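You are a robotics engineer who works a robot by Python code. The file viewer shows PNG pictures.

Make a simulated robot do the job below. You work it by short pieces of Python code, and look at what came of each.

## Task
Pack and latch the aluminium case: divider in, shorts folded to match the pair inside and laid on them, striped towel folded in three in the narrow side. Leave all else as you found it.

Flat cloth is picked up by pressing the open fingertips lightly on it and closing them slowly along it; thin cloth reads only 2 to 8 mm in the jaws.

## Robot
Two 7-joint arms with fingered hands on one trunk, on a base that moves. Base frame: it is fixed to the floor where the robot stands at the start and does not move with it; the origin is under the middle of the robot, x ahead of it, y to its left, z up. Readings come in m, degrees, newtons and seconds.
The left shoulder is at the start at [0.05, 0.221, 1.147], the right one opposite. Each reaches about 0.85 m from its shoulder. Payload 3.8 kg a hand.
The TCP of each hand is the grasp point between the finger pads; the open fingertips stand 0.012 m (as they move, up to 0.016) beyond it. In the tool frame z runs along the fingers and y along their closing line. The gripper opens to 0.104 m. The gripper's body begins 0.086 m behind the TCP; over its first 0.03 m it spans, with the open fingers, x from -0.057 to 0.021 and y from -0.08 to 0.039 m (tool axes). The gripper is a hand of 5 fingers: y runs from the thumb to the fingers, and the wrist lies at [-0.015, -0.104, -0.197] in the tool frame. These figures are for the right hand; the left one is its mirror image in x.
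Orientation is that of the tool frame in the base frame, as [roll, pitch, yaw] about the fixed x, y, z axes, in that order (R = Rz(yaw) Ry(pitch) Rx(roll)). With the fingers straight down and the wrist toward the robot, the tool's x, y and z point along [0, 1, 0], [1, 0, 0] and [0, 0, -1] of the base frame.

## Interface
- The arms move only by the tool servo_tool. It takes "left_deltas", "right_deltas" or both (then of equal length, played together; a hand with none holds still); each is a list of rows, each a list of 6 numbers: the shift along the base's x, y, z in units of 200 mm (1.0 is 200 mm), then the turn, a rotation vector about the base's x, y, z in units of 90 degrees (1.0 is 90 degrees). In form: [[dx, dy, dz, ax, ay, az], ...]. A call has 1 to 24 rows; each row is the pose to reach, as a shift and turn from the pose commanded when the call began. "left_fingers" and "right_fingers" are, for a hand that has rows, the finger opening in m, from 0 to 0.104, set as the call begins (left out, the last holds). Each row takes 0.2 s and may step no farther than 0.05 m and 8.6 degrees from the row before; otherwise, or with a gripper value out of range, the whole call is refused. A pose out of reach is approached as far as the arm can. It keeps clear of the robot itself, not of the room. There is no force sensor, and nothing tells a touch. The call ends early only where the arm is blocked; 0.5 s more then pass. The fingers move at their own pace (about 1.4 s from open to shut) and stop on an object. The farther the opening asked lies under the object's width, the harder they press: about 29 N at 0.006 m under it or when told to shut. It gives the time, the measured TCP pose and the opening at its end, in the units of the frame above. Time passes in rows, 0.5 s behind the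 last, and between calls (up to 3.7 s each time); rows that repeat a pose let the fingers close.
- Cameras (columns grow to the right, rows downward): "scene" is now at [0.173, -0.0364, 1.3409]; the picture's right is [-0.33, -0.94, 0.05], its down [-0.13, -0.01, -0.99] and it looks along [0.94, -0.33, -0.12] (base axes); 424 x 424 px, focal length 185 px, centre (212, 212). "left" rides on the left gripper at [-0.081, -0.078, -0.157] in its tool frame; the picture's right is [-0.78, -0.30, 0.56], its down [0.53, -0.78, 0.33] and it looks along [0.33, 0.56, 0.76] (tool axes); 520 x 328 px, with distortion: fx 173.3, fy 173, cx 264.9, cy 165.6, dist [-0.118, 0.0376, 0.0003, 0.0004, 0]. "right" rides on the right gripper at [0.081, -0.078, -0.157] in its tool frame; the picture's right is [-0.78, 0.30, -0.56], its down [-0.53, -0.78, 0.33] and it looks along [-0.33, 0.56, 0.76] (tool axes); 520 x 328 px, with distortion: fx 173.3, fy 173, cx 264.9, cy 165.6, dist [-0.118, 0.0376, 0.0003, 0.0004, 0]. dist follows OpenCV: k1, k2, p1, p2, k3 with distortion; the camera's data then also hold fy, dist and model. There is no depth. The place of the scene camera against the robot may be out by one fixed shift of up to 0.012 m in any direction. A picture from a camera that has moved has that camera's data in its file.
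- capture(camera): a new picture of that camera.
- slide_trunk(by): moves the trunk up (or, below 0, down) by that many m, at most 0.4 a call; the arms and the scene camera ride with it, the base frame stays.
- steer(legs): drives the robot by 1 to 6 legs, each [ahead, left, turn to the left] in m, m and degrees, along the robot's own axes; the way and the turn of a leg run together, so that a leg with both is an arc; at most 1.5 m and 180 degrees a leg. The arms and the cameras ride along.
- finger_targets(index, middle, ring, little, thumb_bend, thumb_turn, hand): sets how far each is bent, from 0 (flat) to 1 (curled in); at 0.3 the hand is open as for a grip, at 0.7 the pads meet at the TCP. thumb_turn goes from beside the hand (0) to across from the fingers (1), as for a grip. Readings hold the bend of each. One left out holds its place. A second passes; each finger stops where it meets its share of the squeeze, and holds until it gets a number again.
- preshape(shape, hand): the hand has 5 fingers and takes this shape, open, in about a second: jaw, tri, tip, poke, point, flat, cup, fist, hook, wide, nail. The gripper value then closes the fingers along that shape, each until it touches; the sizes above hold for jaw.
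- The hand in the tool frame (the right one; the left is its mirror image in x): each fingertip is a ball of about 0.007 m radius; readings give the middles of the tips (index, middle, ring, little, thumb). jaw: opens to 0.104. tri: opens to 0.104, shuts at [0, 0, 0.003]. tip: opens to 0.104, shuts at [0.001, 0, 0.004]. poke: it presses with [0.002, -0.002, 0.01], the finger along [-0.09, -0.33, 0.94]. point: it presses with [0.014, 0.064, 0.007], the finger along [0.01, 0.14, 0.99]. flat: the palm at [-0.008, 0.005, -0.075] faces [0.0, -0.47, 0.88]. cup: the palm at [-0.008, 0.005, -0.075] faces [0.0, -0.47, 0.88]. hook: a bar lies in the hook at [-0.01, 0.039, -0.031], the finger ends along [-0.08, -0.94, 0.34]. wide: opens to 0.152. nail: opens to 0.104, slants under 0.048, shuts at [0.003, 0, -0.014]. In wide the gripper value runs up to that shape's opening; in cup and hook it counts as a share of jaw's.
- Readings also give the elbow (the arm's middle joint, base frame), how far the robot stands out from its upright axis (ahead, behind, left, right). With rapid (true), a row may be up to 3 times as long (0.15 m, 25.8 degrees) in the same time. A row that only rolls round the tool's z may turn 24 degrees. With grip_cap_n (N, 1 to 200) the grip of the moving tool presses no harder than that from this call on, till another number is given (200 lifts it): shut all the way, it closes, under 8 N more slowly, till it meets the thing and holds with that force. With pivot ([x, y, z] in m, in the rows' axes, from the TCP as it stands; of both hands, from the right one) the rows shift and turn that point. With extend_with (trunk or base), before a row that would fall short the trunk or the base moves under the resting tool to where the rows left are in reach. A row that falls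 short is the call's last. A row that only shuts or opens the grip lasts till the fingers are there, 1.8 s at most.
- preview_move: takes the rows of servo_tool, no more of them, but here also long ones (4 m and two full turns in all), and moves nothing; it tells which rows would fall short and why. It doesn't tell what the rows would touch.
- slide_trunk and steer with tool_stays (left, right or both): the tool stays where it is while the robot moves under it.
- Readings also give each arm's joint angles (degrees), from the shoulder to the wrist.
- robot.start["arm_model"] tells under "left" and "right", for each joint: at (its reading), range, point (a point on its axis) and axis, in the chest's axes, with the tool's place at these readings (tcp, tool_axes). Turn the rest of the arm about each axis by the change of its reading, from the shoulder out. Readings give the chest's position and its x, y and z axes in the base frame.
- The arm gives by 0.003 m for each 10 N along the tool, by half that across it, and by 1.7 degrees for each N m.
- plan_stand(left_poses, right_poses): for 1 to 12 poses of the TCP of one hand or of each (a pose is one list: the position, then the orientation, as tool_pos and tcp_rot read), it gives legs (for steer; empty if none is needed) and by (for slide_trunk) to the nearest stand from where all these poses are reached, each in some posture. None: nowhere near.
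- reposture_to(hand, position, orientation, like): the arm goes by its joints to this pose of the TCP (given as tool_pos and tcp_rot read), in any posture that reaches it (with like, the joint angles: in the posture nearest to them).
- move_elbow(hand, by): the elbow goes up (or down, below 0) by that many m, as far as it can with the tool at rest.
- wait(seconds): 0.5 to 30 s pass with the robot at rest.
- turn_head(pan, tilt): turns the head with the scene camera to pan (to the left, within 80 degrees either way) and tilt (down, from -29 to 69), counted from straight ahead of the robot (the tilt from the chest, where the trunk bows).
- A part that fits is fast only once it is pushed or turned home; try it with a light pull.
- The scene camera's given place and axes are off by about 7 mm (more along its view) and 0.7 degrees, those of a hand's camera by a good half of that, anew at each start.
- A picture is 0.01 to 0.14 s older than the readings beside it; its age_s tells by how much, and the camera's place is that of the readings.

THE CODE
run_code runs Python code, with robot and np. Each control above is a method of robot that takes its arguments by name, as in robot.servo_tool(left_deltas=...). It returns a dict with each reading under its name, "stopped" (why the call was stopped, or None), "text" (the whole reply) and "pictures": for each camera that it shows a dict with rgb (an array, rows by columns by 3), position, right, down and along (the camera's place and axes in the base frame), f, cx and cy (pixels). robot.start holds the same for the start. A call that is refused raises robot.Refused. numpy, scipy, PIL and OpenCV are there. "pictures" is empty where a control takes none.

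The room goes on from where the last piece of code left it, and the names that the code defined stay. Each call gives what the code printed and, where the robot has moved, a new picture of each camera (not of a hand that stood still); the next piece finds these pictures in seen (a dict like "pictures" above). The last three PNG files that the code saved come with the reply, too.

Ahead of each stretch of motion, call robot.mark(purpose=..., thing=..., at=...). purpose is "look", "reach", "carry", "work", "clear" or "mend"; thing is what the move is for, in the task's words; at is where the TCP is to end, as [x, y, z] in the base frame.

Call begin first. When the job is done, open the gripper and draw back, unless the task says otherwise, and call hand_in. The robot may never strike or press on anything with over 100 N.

Request:
begin()

```text
The code runs in /workdir/runs/start0.
time_s: 0.0
left_tool_pos: [0.4359, 0.145, 1.2298]
left_tcp_rot: [180.0, -0.1, 90.0]
left_opening: 0.1037
left_shape: jaw
left_bend: [0.3, 0.3, 0.3, 0.3, 0.3, 0.97]
left_fingertips: [[-0.006, 0.0578, 0.0023], [0.0111, 0.0589, 0.004], [0.0278, 0.06, 0.0001], [0.0424, 0.0568, -0.0188], [-0.0005, -0.0591, 0.0026]]
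left_joint angles: [110.5, 42.9, -51.8, 110.7, 79.4, -115.2, 59.5]
left_elbow: [0.2694, 0.4013, 1.2148]
right_tool_pos: [0.4043, -0.2559, 1.2759]
right_tcp_rot: [179.9, 0.0, 89.9]
right_opening: 0.1033
right_shape: jaw
right_bend: [0.3, 0.3, 0.3, 0.3, 0.3, 0.97]
right_fingertips: [[0.0064, 0.058, 0.0028], [-0.0113, 0.0596, 0.0034], [-0.0275, 0.0587, 0.0006], [-0.0437, 0.0571, -0.0192], [0.0004, -0.0593, 0.0019]]
right_joint angles: [119.4, 59.8, -52.4, 107.9, -90.3, 115.2, -134.5]
right_elbow: [0.2012, -0.4645, 1.226]
trunk travel left (down, up): [-0.225, 0.231]
robot x, y, heading: [-0.0023, 0.0011, -0.1]
stands out: [0.512, 0.383, 0.48, 0.539]
chest position: [0.0111, -0.0002, 1.1519]
chest axes: [[0.99, 0.0, -0.1411], [0.0, 1.0, 0.0], [0.1411, 0.0, 0.99]]
head pan, tilt: [-19.3, -0.9]
at 0 s; pictures: scene, right, left
```

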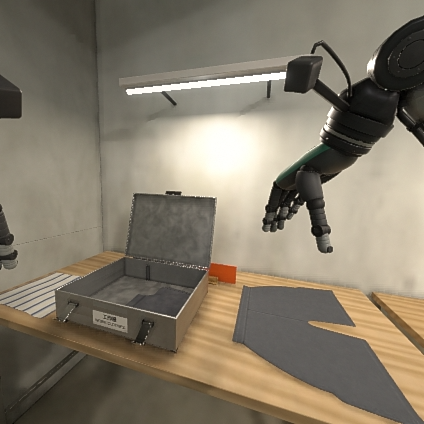

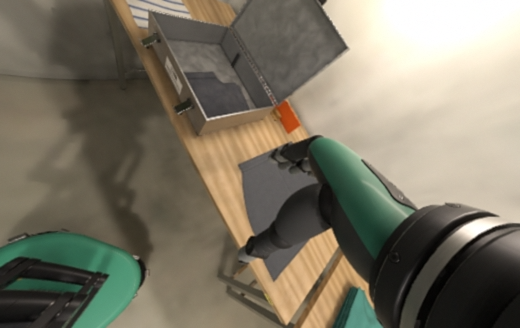

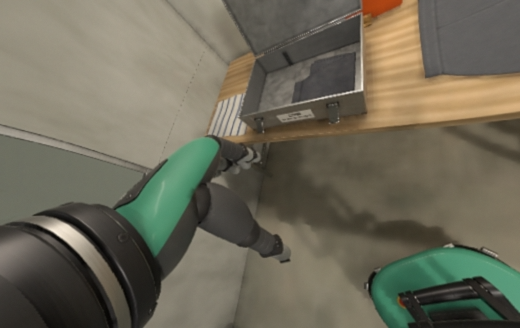

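```python
import numpy as np, cv2, json, os
from PIL import Image
print(robot.start.keys())
for k,v in robot.start.items():
    if k not in ('pictures','text'): print(k, v)
for c,p in robot.start['pictures'].items():
    print(c, {k:(v if k!='rgb' else v.shape) for k,v in p.items()})
def up(p, name, s=3, box=None):
    im = p['rgb'] if isinstance(p,dict) else p
    if box is not None:
        im = im[box[1]:box[3], box[0]:box[2]]
    im = cv2.resize(np.ascontiguousarray(im), None, fx=s, fy=s, interpolation=cv2.INTER_CUBIC)
    Image.fromarray(im).save(name)
up(robot.start['pictures']['scene'],'s0.png',3)
up(robot.start['pictures']['left'],'l0.png',3)
up(robot.start['pictures']['right'],'r0.png',3)
print(os.getcwd()); print([m for m in dir(robot) if not m.startswith('_')])
```

```text
dict_keys(['stopped', 'text', 'time_s', 'left_tool_pos', 'left_tcp_rot', 'left_opening', 'left_shape', 'left_bend', 'left_fingertips', 'left_joint angles', 'left_elbow', 'right_tool_pos', 'right_tcp_rot', 'right_opening', 'right_shape', 'right_bend', 'right_fingertips', 'right_joint angles', 'right_elbow', 'trunk travel left (down, up)', 'robot x, y, heading', 'stands out', 'chest position', 'chest axes', 'head pan, tilt', 'pictures', 'arm_model'])
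stopped None
time_s 0.0
left_tool_pos [0.4359, 0.145, 1.2298]
left_tcp_rot [180.0, -0.1, 90.0]
left_opening 0.1037
left_shape jaw
left_bend [0.3, 0.3, 0.3, 0.3, 0.3, 0.97]
left_fingertips [[-0.006, 0.0578, 0.0023], [0.0111, 0.0589, 0.004], [0.0278, 0.06, 0.0001], [0.0424, 0.0568, -0.0188], [-0.0005, -0.0591, 0.0026]]
left_joint angles [110.5, 42.9, -51.8, 110.7, 79.4, -115.2, 59.5]
left_elbow [0.2694, 0.4013, 1.2148]
right_tool_pos [0.4043, -0.2559, 1.2759]
right_tcp_rot [179.9, 0.0, 89.9]
right_opening 0.1033
right_shape jaw
right_bend [0.3, 0.3, 0.3, 0.3, 0.3, 0.97]
right_fingertips [[0.0064, 0.058, 0.0028], [-0.0113, 0.0596, 0.0034], [-0.0275, 0.0587, 0.0006], [-0.0437, 0.0571, -0.0192], [0.0004, -0.0593, 0.0019]]
right_joint angles [119.4, 59.8, -52.4, 107.9, -90.3, 115.2, -134.5]
right_elbow [0.2012, -0.4645, 1.226]
trunk travel left (down, up) [-0.225, 0.231]
robot x, y, heading [-0.0023, 0.0011, -0.1]
stands out [0.512, 0.383, 0.48, 0.539]
chest position [0.0111, -0.0002, 1.1519]
chest axes [[0.99, 0.0, -0.1411], [0.0, 1.0, 0.0], [0.1411, 0.0, 0.99]]
head pan, tilt [-19.3, -0.9]
arm_model {'left': {'at': [110.47, 42.87, -51.82, 110.67, 79.45, -115.17, 59.47], 'range': [[-66.0, 170.0], [-23.0, 147.0], [-147.0, 147.0], [2.0, 144.0], [-164.0, 164.0], [-115.0, 115.0], [-172.0, 172.0]], 'point': [[0.0397, 0.1521, 0.0002], [0.0397, 0.2211, 0.0002], [0.0998, 0.2807, 0.0227], [0.2486, 0.4028, 0.0978], [0.2731, 0.3338, 0.1786], [0.2784, 0.16, 0.3183], [0.3174, 0.16, 0.2795]], 'axis': [[0.0, -1.0, 0.0], [-0.35, 0.0, 0.9367], [-0.6865, -0.6803, -0.2565], [0.6691, -0.453, -0.5892], [-0.024, 0.7792, -0.6263], [-0.6077, -0.5088, -0.6097], [-0.7082, -0.0001, 0.706]], 'slides': [False, False, False, False, False, False, False], 'tcp': [0.4096, 0.145, 0.1377], 'tool_axes': [[-0.0008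, 1.0, -0.0007], [0.99, 0.0009, 0.1407], [0.1407, -0.0005, -0.99]]}, 'right': {'at': [119.44, 59.83, -52.38, 107.95, -90.3, 115.16, -134.54], 'range': [[-66.0, 170.0], [-23.0, 147.0], [-147.0, 147.0], [2.0, 144.0], [-164.0, 164.0], [-115.0, 115.0], [-172.0, 172.0]], 'point': [[0.0397, -0.1521, 0.0002], [0.0397, -0.2211, 0.0002], [0.078, -0.2968, 0.0219], [0.1762, -0.4618, 0.0981], [0.2067, -0.4148, 0.1917], [0.2394, -0.2709, 0.3589], [0.2784, -0.2709, 0.3201]], 'axis': [[0.0, -1.0, 0.0], [0.4918, 0.0, -0.8707], [0.4376, -0.8645, 0.2472], [-0.849, -0.3067, 0.4302], [0.1469, 0.6451, 0.7499], [-0.5031, 0.7014, -0.5049], [0.7084, 0.0001, -0.7058]], 'slides': [False, False, False, False, False, False, False], 'tcp': [0.3706, -0.2559, 0.1784], 'tool_axes': [[-0.0001, 1.0, 0.0], [0.99, 0.0001, 0.141], [0.141, 0.0001, -0.99]]}}
scene {'position': array([ 0.173 , -0.0364,  1.3409]), 'right': array([-0.3277, -0.9436,  0.0467]), 'down': array([-0.127 , -0.005 , -0.9919]), 'along': array([ 0.9362, -0.331 , -0.1182]), 'f': 185.2, 'cx': 212.0, 'cy': 212.0, 'age_s': 0.031, 'rgb': (424, 424, 3)}
right {'position': array([ 0.3255, -0.1736,  1.4345]), 'right': array([ 0.2969, -0.7758,  0.5567]), 'down': array([-0.7774, -0.535 , -0.331 ]), 'along': array([ 0.5546, -0.3346, -0.7619]), 'f': 173.3, 'cx': 264.9, 'cy': 165.6, 'fy': 173.0, 'dist': array([-0.118 ,  0.0376,  0.0003,  0.0004,  0.    ]), 'model': 'radial', 'age_s': 0.04, 'rgb': (328, 520, 3)}
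left {'position': array([0.3569, 0.064 , 1.3875]), 'right': array([-0.2959, -0.7776, -0.5547]), 'down': array([-0.7781,  0.5331, -0.3323]), 'along': array([ 0.5541,  0.3333, -0.7628]), 'f': 173.3, 'cx': 264.9, 'cy': 165.6, 'fy': 173.0, 'dist': array([-0.118 ,  0.0376,  0.0003,  0.0004,  0.    ]), 'model': 'radial', 'age_s': 0.028, 'rgb': (328, 520, 3)}
/workdir/runs/start0
['Refused', 'start']
at 0 s; pictures: s0.png, l0.png, r0.png
```

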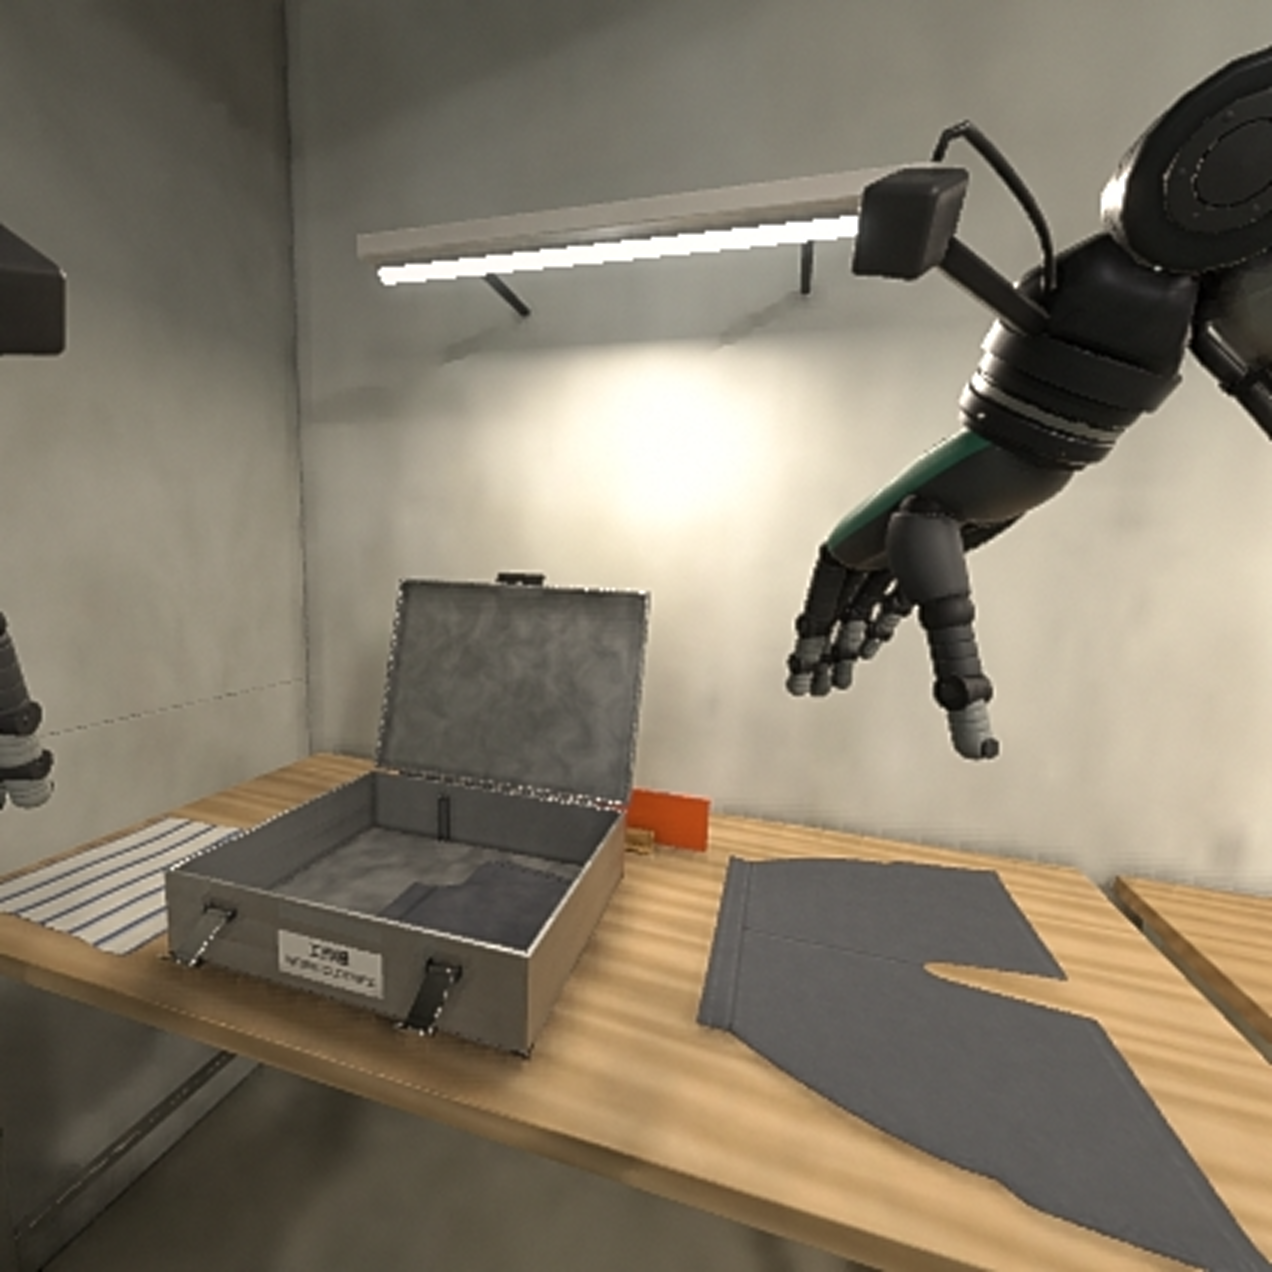

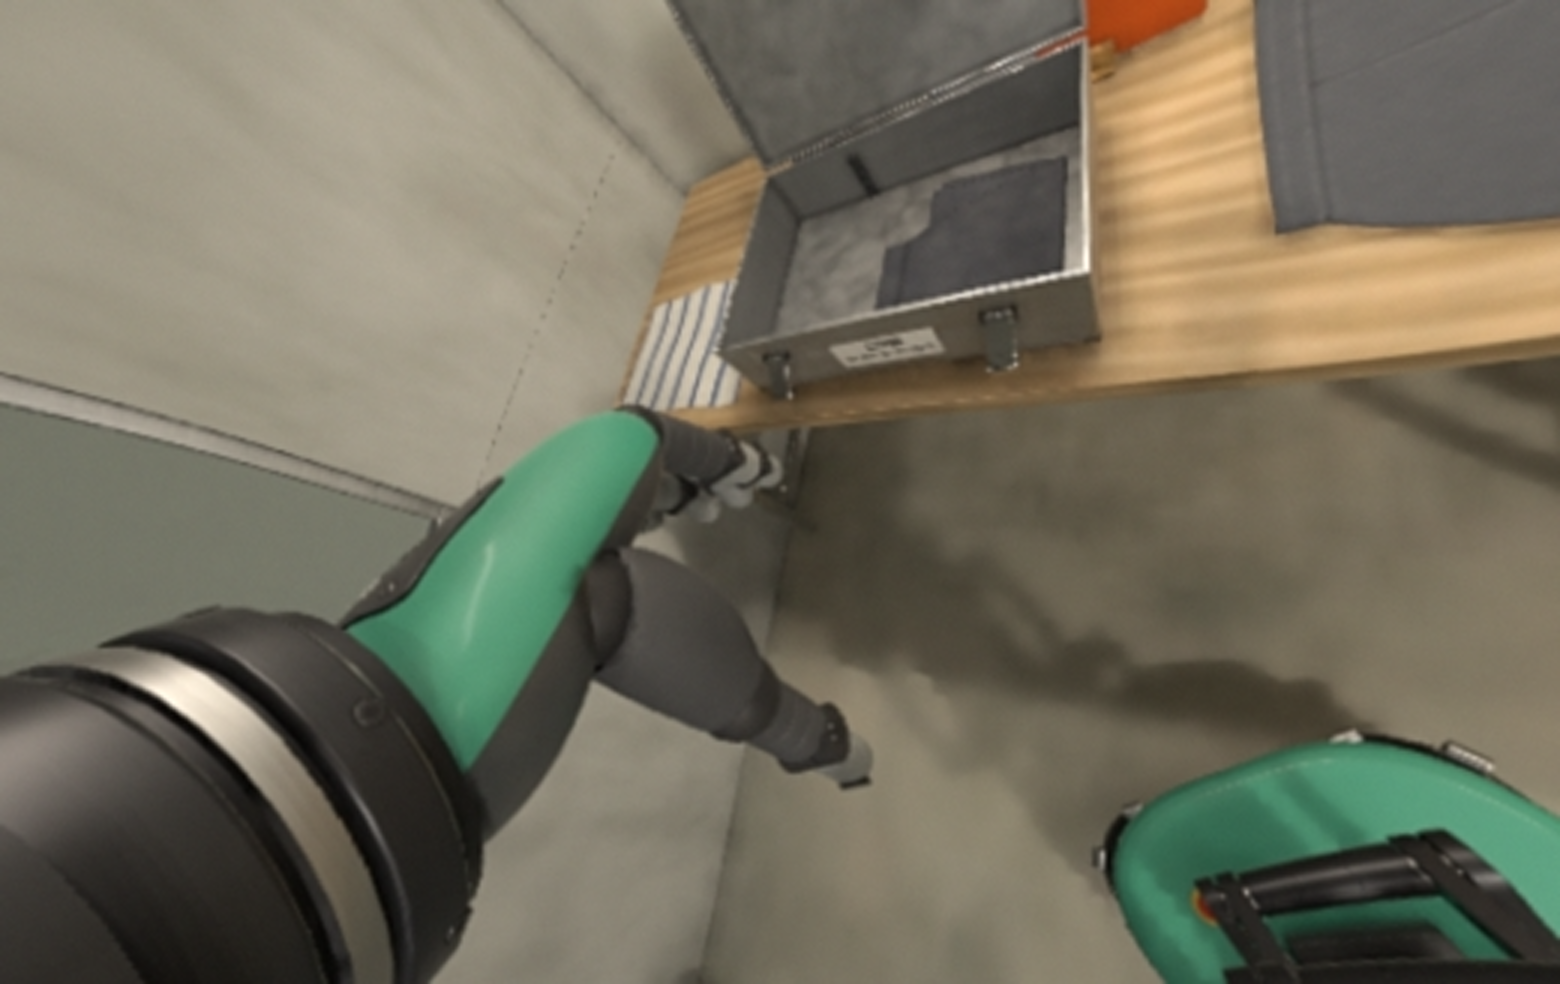

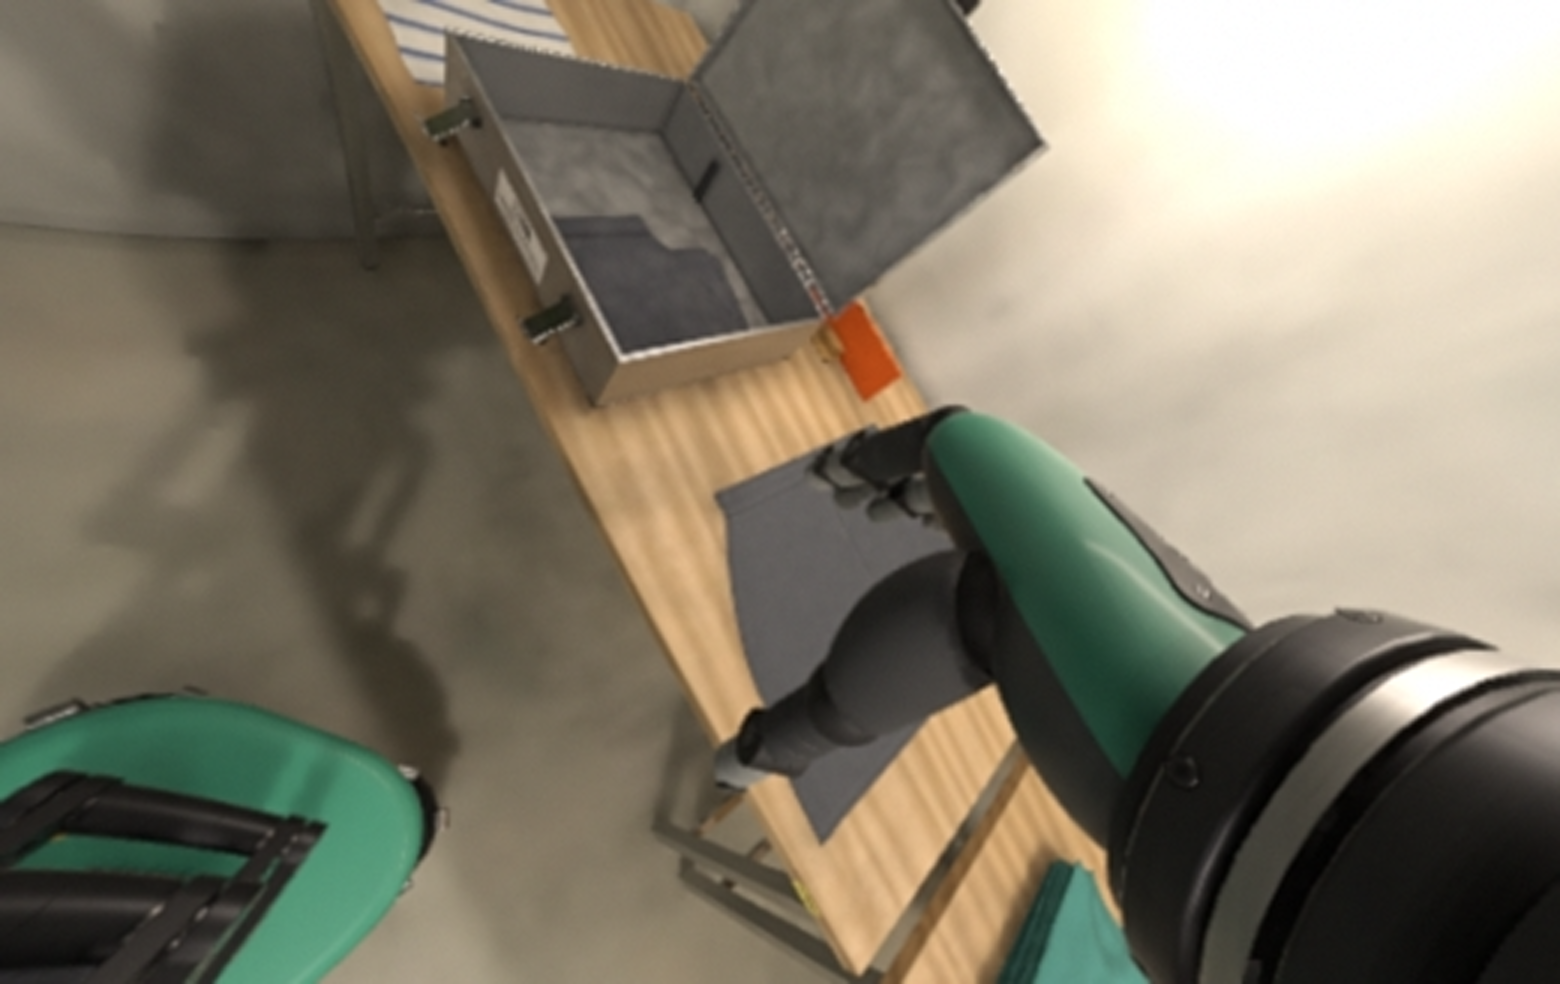

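```python
from scipy.spatial.transform import Rotation as Rot
from scipy.optimize import least_squares
np.set_printoptions(precision=4, suppress=True, linewidth=160)
def ray(p,u,v):
    fx=p['f']; fy=p.get('fy',fx)
    if 'dist' in p:
        K=np.array([[fx,0,p['cx']],[0,fy,p['cy']],[0,0,1.]])
        xy=cv2.undistortPointsIter(np.array([[[u,v]]],float),K,np.array(p['dist'],float),None,None,(3,100,1e-9))[0,0]
    else:
        xy=np.array([(u-p['cx'])/fx,(v-p['cy'])/fy])
    d=np.array(p['along'])+xy[0]*np.array(p['right'])+xy[1]*np.array(p['down'])
    return np.array(p['position']), d/np.linalg.norm(d)
def proj(p,X):
    X=np.atleast_2d(np.array(X,float))-np.array(p['position'])
    z=X@np.array(p['along']); x=X@np.array(p['right'])/z; y=X@np.array(p['down'])/z
    if 'dist' in p:
        k1,k2,p1,p2,k3=p['dist']; r2=x*x+y*y; g=1+k1*r2+k2*r2*r2+k3*r2**3
        x,y=x*g+2*p1*x*y+p2*(r2+2*x*x), y*g+p1*(r2+2*y*y)+2*p2*x*y
    return np.stack([p['cx']+p['f']*x,p['cy']+p.get('fy',p['f'])*y],1)
def tri(obs):
    A=np.zeros((3,3));b=np.zeros(3);R=[]
    for p,u,v in obs:
        o,d=ray(p,u,v); M=np.eye(3)-np.outer(d,d); A+=M;b+=M@o;R.append((o,M))
    X=np.linalg.solve(A,b)
    return X,np.array([np.linalg.norm(M@(X-o)) for o,M in R])
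def onz(p,u,v,z):
    o,d=ray(p,u,v); return o+d*(z-o[2])/d[2]
def onplane(p,u,v,X0,n):
    o,d=ray(p,u,v); n=np.array(n,float); return o+d*((np.array(X0)-o)@n)/(d@n)
S0,L0,R0=[robot.start['pictures'][k] for k in ('scene','left','right')]
def q(u,v,s=3): return ((u+.5)/s-.5,(v+.5)/s-.5)
def T(name,*obs):
    X,e=tri([(p,*q(u,v)) for p,u,v in obs]); print(name,X,e); return X
T('case front right top',(S0,528,953),(L0,1087,271),(R0,621,359))
T('case front left top',(S0,166,870),(L0,719,351),(R0,447,33))
T('case back left top',(S0,376,771),(L0,768,174),(R0,686,82))
T('case back right top',(S0,624,811),(L0,1085,39),(R0,822,320))
T('case front right bottom',(S0,528,1055),(L0,1099,339),(R0,597,405))
T('shorts waist near',(S0,698,1022),(L0,1277,233),(R0,716,495))
T('div top right',(S0,710,798),(R0,901,375))
T('div bot right',(S0,707,851),(R0,868,400),(L0,1205,12))
T('lid top right',(S0,650,592),(R0,1046,146))
T('slot top',(S0,444,797),(L0,853,157),(R0,716,162))
T('slot bot',(S0,444,840),(L0,873,192),(R0,698,197))
```

```text
case front right top [ 0.7219 -0.1242  0.926 ] [0.0048 0.004  0.0046]
case front left top [0.9894 0.291  0.9332] [0.004  0.0038 0.0078]
case back left top [1.3066 0.0849 0.931 ] [0.0045 0.0053 0.0071]
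case back right top [ 1.0126 -0.3242  0.9355] [0.0057 0.0045 0.0061]
case front right bottom [ 0.7276 -0.1262  0.8001] [0.0045 0.005  0.002 ]
shorts waist near [ 0.7128 -0.3293  0.8022] [0.0048 0.0041 0.0046]
div top right [ 1.0104 -0.4844  0.9495] [0.0015 0.0015]
div bot right [ 1.0708 -0.5147  0.8105] [0.0055 0.0019 0.0073]
lid top right [ 1.0446 -0.3663  1.3052] [0.0028 0.0028]
slot top [ 1.2049 -0.04    0.9082] [0.0048 0.0037 0.0054]
slot bot [ 1.226  -0.0405  0.8165] [0.0031 0.0041 0.0059]
at 0 s; pictures: none, as the robot has not moved
```

```python
robot.mark(purpose="look", thing="bench with case, shorts, towel and divider", at=robot.start['right_tool_pos'])
r=robot.turn_head(pan=-15,tilt=25)
print(r['text'])
S1=r['pictures'].get('scene') or robot.capture(camera='scene')['pictures']['scene']
up(S1,'s1.png',3)
```

```text
time_s: 1.3
left_tool_pos: [0.4359, 0.1451, 1.2299]
left_tcp_rot: [180.0, -0.1, 90.1]
left_opening: 0.1037
left_shape: jaw
left_bend: [0.3, 0.3, 0.3, 0.3, 0.3, 0.97]
left_fingertips: [[-0.006, 0.0578, 0.0023], [0.0111, 0.0589, 0.004], [0.0278, 0.06, 0.0001], [0.0424, 0.0568, -0.0188], [-0.0005, -0.0591, 0.0026]]
left_joint angles: [110.5, 42.9, -51.8, 110.7, 79.4, -115.2, 59.5]
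left_elbow: [0.2694, 0.4013, 1.2148]
right_tool_pos: [0.4042, -0.2559, 1.276]
right_tcp_rot: [179.9, 0.0, 89.9]
right_opening: 0.1033
right_shape: jaw
right_bend: [0.3, 0.3, 0.3, 0.3, 0.3, 0.97]
right_fingertips: [[0.0064, 0.058, 0.0028], [-0.0113, 0.0596, 0.0034], [-0.0275, 0.0587, 0.0006], [-0.0437, 0.0571, -0.0192], [0.0004, -0.0593, 0.0019]]
right_joint angles: [119.4, 59.8, -52.4, 107.9, -90.3, 115.2, -134.5]
right_elbow: [0.2012, -0.4645, 1.226]
trunk travel left (down, up): [-0.225, 0.231]
robot x, y, heading: [-0.0023, 0.0011, -0.1]
stands out: [0.512, 0.383, 0.48, 0.539]
chest position: [0.0111, -0.0002, 1.1519]
chest axes: [[0.99, 0.0, -0.141], [0.0, 1.0, 0.0], [0.141, 0.0, 0.99]]
head pan, tilt: [-15.0, 24.9]
at 1 s; pictures: scene, s1.png
```

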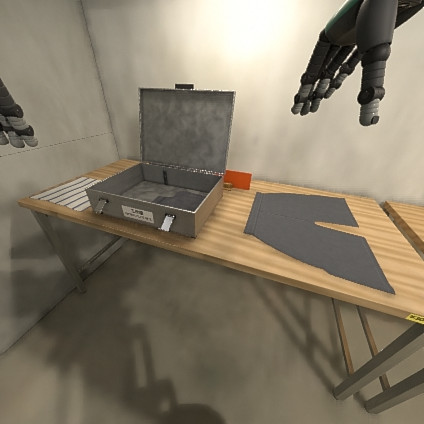

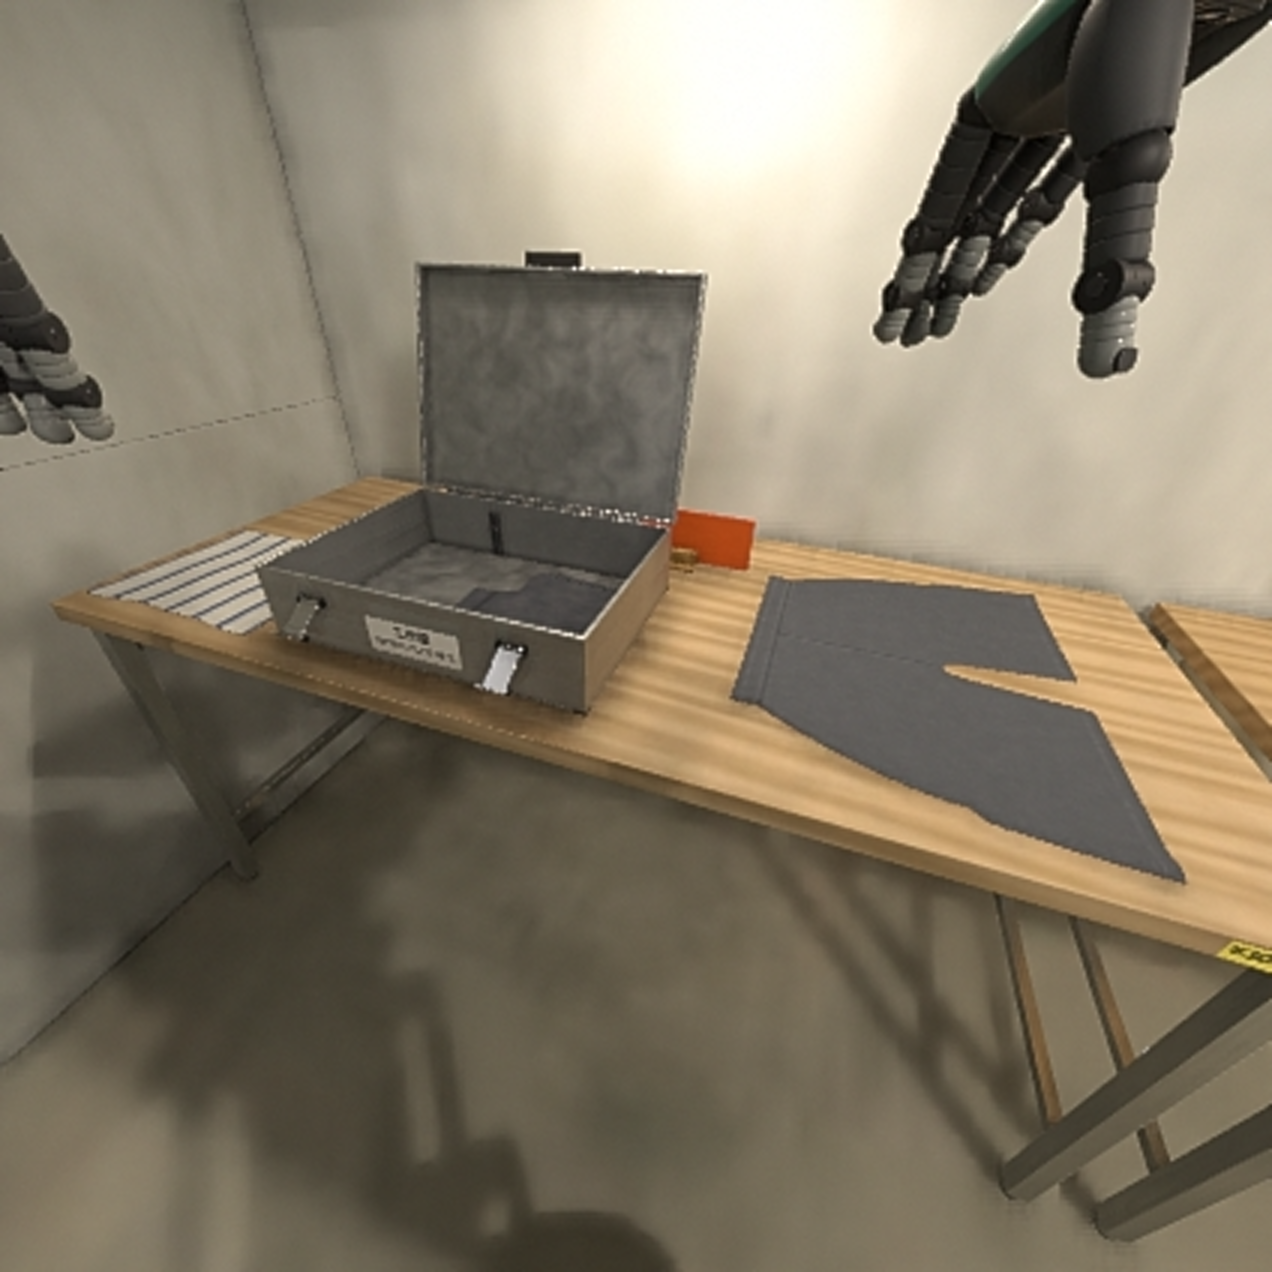

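```python
ZT=0.80
for n,(u,v) in dict(tabFL=(52,603),tabFR=(1240,940),tabmid=(640,772),tabBL=(370,477),tabBR=(1125,598),w_near=(732,698),w_far=(769,577),hem_far_out=(1034,595),hem_far_in=(1076,681),crotch=(943,670),hem_near_in=(1095,713),hem_near_out=(1185,881),towFL=(88,592),towBL=(250,530),towFR=(240,633),div=(748,570)).items():
    print(n,onz(S1,*q(u,v),ZT))
for n,(u,v) in dict(legL=(245,880),legR=(1020,1198),leg2=(1115,1240),wallL0=(10,1060),wallL1=(220,872)).items():
    print(n,onz(S1,*q(u,v),0))
def ortho(p,O,ang,z,ar,br,res=0.002,grid=0.1):
    # table frame: a = away from robot, b = to the left; image: up = +a, left = +b
    ea=np.array([np.cos(ang),np.sin(ang),0]); eb=np.array([-np.sin(ang),np.cos(ang),0])
    A=np.arange(ar[1],ar[0],-res); B=np.arange(br[1],br[0],-res)
    AA,BB=np.meshgrid(A,B,indexing='ij')
    X=np.array([O[0],O[1],z])+AA[...,None]*ea+BB[...,None]*eb
    Xf=X.reshape(-1,3)
    uv=proj(p,Xf)
    dd=(Xf-p['position']); zz=dd@p['along']; rr=np.hypot(dd@p['right'],dd@p['down'])/np.maximum(zz,1e-6)
    uv[(zz<=0.01)|(rr>2.6)]=-100
    uv=uv.reshape(*AA.shape,2).astype(np.float32)
    im=cv2.remap(np.ascontiguousarray(p['rgb']),uv[...,0],uv[...,1],cv2.INTER_CUBIC)
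    if grid:
        ov=im.copy()
        for a in np.arange(np.ceil(ar[0]/grid)*grid,ar[1],grid):
            y=int(round((ar[1]-a)/res)); cv2.line(ov,(0,y),(im.shape[1],y),(0,255,255),1)
        for b in np.arange(np.ceil(br[0]/grid)*grid,br[1],grid):
            x=int(round((br[1]-b)/res)); cv2.line(ov,(x,0),(x,im.shape[0]),(0,255,255),1)
        im=cv2.addWeighted(im,0.75,ov,0.25,0)
        for a in np.arange(np.ceil(ar[0]/grid)*grid,ar[1],grid):
            y=int(round((ar[1]-a)/res)); cv2.putText(im,'%.2f'%a,(2,y-2),0,0.4,(255,255,0),1)
        for b in np.arange(np.ceil(br[0]/grid)*grid,br[1],grid):
            x=int(round((br[1]-b)/res)); cv2.putText(im,'%.2f'%b,(x+2,12),0,0.4,(255,255,0),1)
    return im
Image.fromarray(ortho(S1,(0,0),np.radians(-33),ZT,(0.4,1.5),(-0.7,1.5),0.0015)).save('o1.png')
Image.fromarray(ortho(R0,(0,0),np.radians(-33),ZT,(0.4,1.5),(-0.7,1.5),0.0015)).save('o2.png')
Image.fromarray(ortho(L0,(0,0),np.radians(-33),ZT,(0.4,1.5),(-0.7,1.5),0.0015)).save('o3.png')
```

```text
tabFL [1.2012 0.6936 0.8   ]
tabFR [ 0.2923 -0.6542  0.8   ]
tabmid [ 0.6155 -0.169   0.8   ]
tabBL [1.8519 0.2801 0.8   ]
tabBR [ 0.8465 -1.2186  0.8   ]
w_near [ 0.7218 -0.332   0.8   ]
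w_far [ 1.0639 -0.5575  0.8   ]
hem_far_out [ 0.893  -1.0434  0.8   ]
hem_far_in [ 0.6475 -0.8676  0.8   ]
crotch [ 0.7158 -0.6822  0.8   ]
hem_near_in [ 0.5805 -0.8253  0.8   ]
hem_near_out [ 0.3502 -0.6683  0.8   ]
towFL [1.2339 0.6581 0.8   ]
towBL [1.4906 0.4788 0.8   ]
towFR [1.0395 0.37   0.8   ]
div [ 1.1016 -0.5288  0.8   ]
legL [1.2142 0.6555 0.    ]
legR [ 0.2598 -0.7764  0.    ]
leg2 [ 0.18   -0.8888 -0.    ]
wallL0 [0.9005 0.9633 0.    ]
wallL1 [1.2528 0.7218 0.    ]
at 1 s; pictures: o1.png, o2.png, o3.png
```

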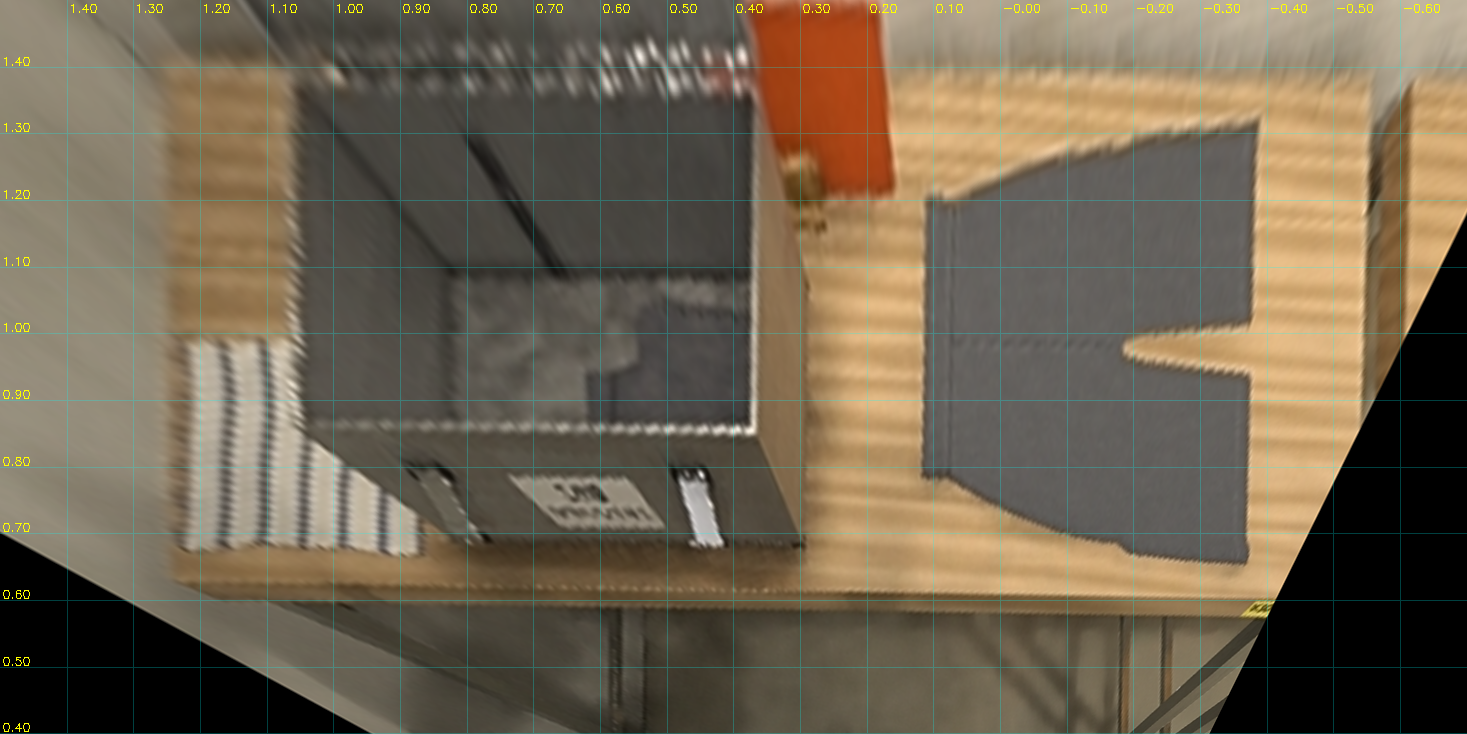

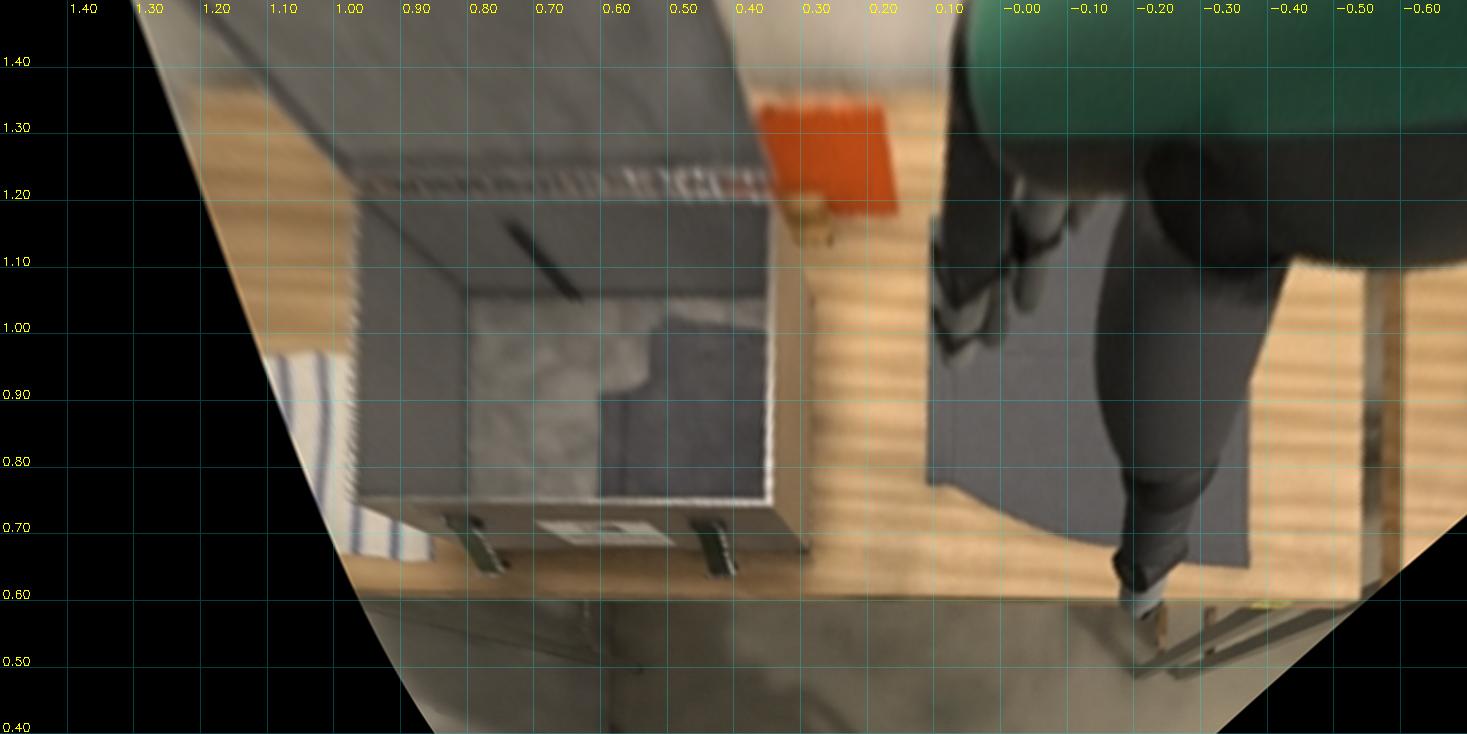

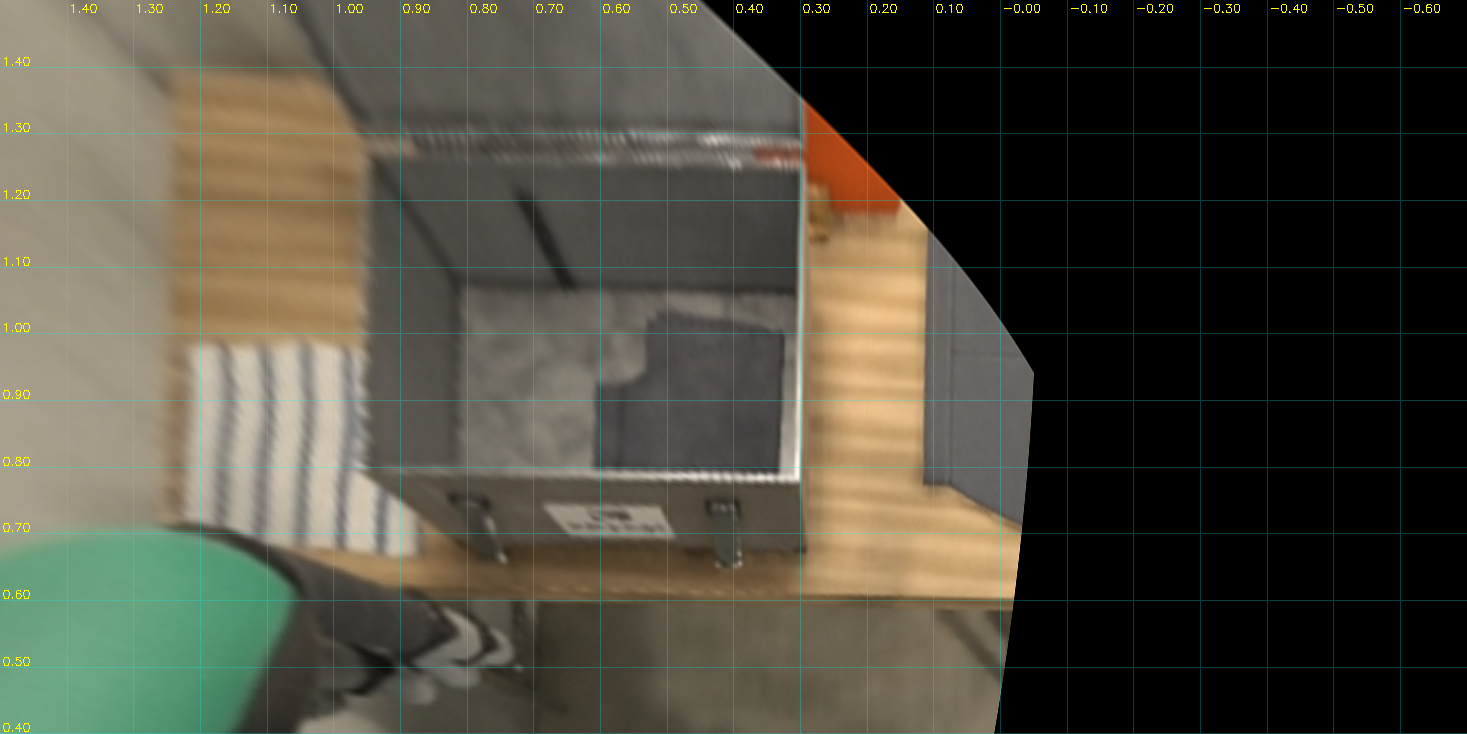

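```python
up(L0,'a.png',6,(340,220,520,328)); up(R0,'b.png',6,(0,210,180,328))
for z in (0.15,0.2,0.25,0.3,0.4,0.5,0.6,0.7,0.8):
    print(z,'L', onz(L0,*q(1348,737),z)[:2],onz(L0,*q(1100,857),z)[:2],onz(L0,*q(1205,885),z)[:2],onz(L0,*q(1440,832),z)[:2],'R',onz(R0,*q(195,690),z)[:2],onz(R0,*q(445,815),z)[:2],onz(R0,*q(322,825),z)[:2],onz(R0,*q(85,778),z)[:2])
up(L0,'c.png',8,(240,0,420,140))
```

```text
0.15 L [ 0.2113 -0.1751] [0.1597 0.2817] [0.0793 0.1438] [ 0.085  -0.1754] R [0.2137 0.1745] [ 0.16   -0.2852] [ 0.0907 -0.1127] [0.088  0.1832]
0.2 L [ 0.2172 -0.1654] [0.1676 0.2729] [0.0906 0.1406] [ 0.096  -0.1657] R [0.218  0.1609] [ 0.1664 -0.2809] [ 0.0998 -0.1151] [0.0972 0.1694]
0.25 L [ 0.2231 -0.1557] [0.1756 0.2642] [0.1018 0.1374] [ 0.107 -0.156] R [0.2224 0.1474] [ 0.1728 -0.2765] [ 0.1089 -0.1175] [0.1065 0.1555]
0.3 L [ 0.229  -0.1461] [0.1836 0.2554] [0.113  0.1341] [ 0.118  -0.1464] R [0.2267 0.1338] [ 0.1793 -0.2722] [ 0.1181 -0.1198] [0.1157 0.1416]
0.4 L [ 0.2407 -0.1268] [0.1995 0.2378] [0.1354 0.1277] [ 0.14  -0.127] R [0.2354 0.1067] [ 0.1922 -0.2635] [ 0.1364 -0.1246] [0.1342 0.1138]
0.5 L [ 0.2525 -0.1074] [0.2155 0.2202] [0.1578 0.1212] [ 0.1619 -0.1077] R [0.2442 0.0796] [ 0.2051 -0.2548] [ 0.1547 -0.1293] [0.1527 0.086 ]
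0.6 L [ 0.2643 -0.0881] [0.2314 0.2026] [0.1803 0.1148] [ 0.1839 -0.0883] R [0.2529 0.0525] [ 0.2179 -0.2461] [ 0.1729 -0.134 ] [0.1712 0.0582]
0.7 L [ 0.276  -0.0688] [0.2473 0.185 ] [0.2027 0.1083] [ 0.2059 -0.069 ] R [0.2616 0.0254] [ 0.2308 -0.2374] [ 0.1912 -0.1388] [0.1897 0.0305]
0.8 L [ 0.2878 -0.0495] [0.2633 0.1674] [0.2251 0.1019] [ 0.2278 -0.0496] R [ 0.2703 -0.0017] [ 0.2437 -0.2287] [ 0.2095 -0.1435] [0.2082 0.0027]
at 1 s; pictures: a.png, b.png, c.png
```

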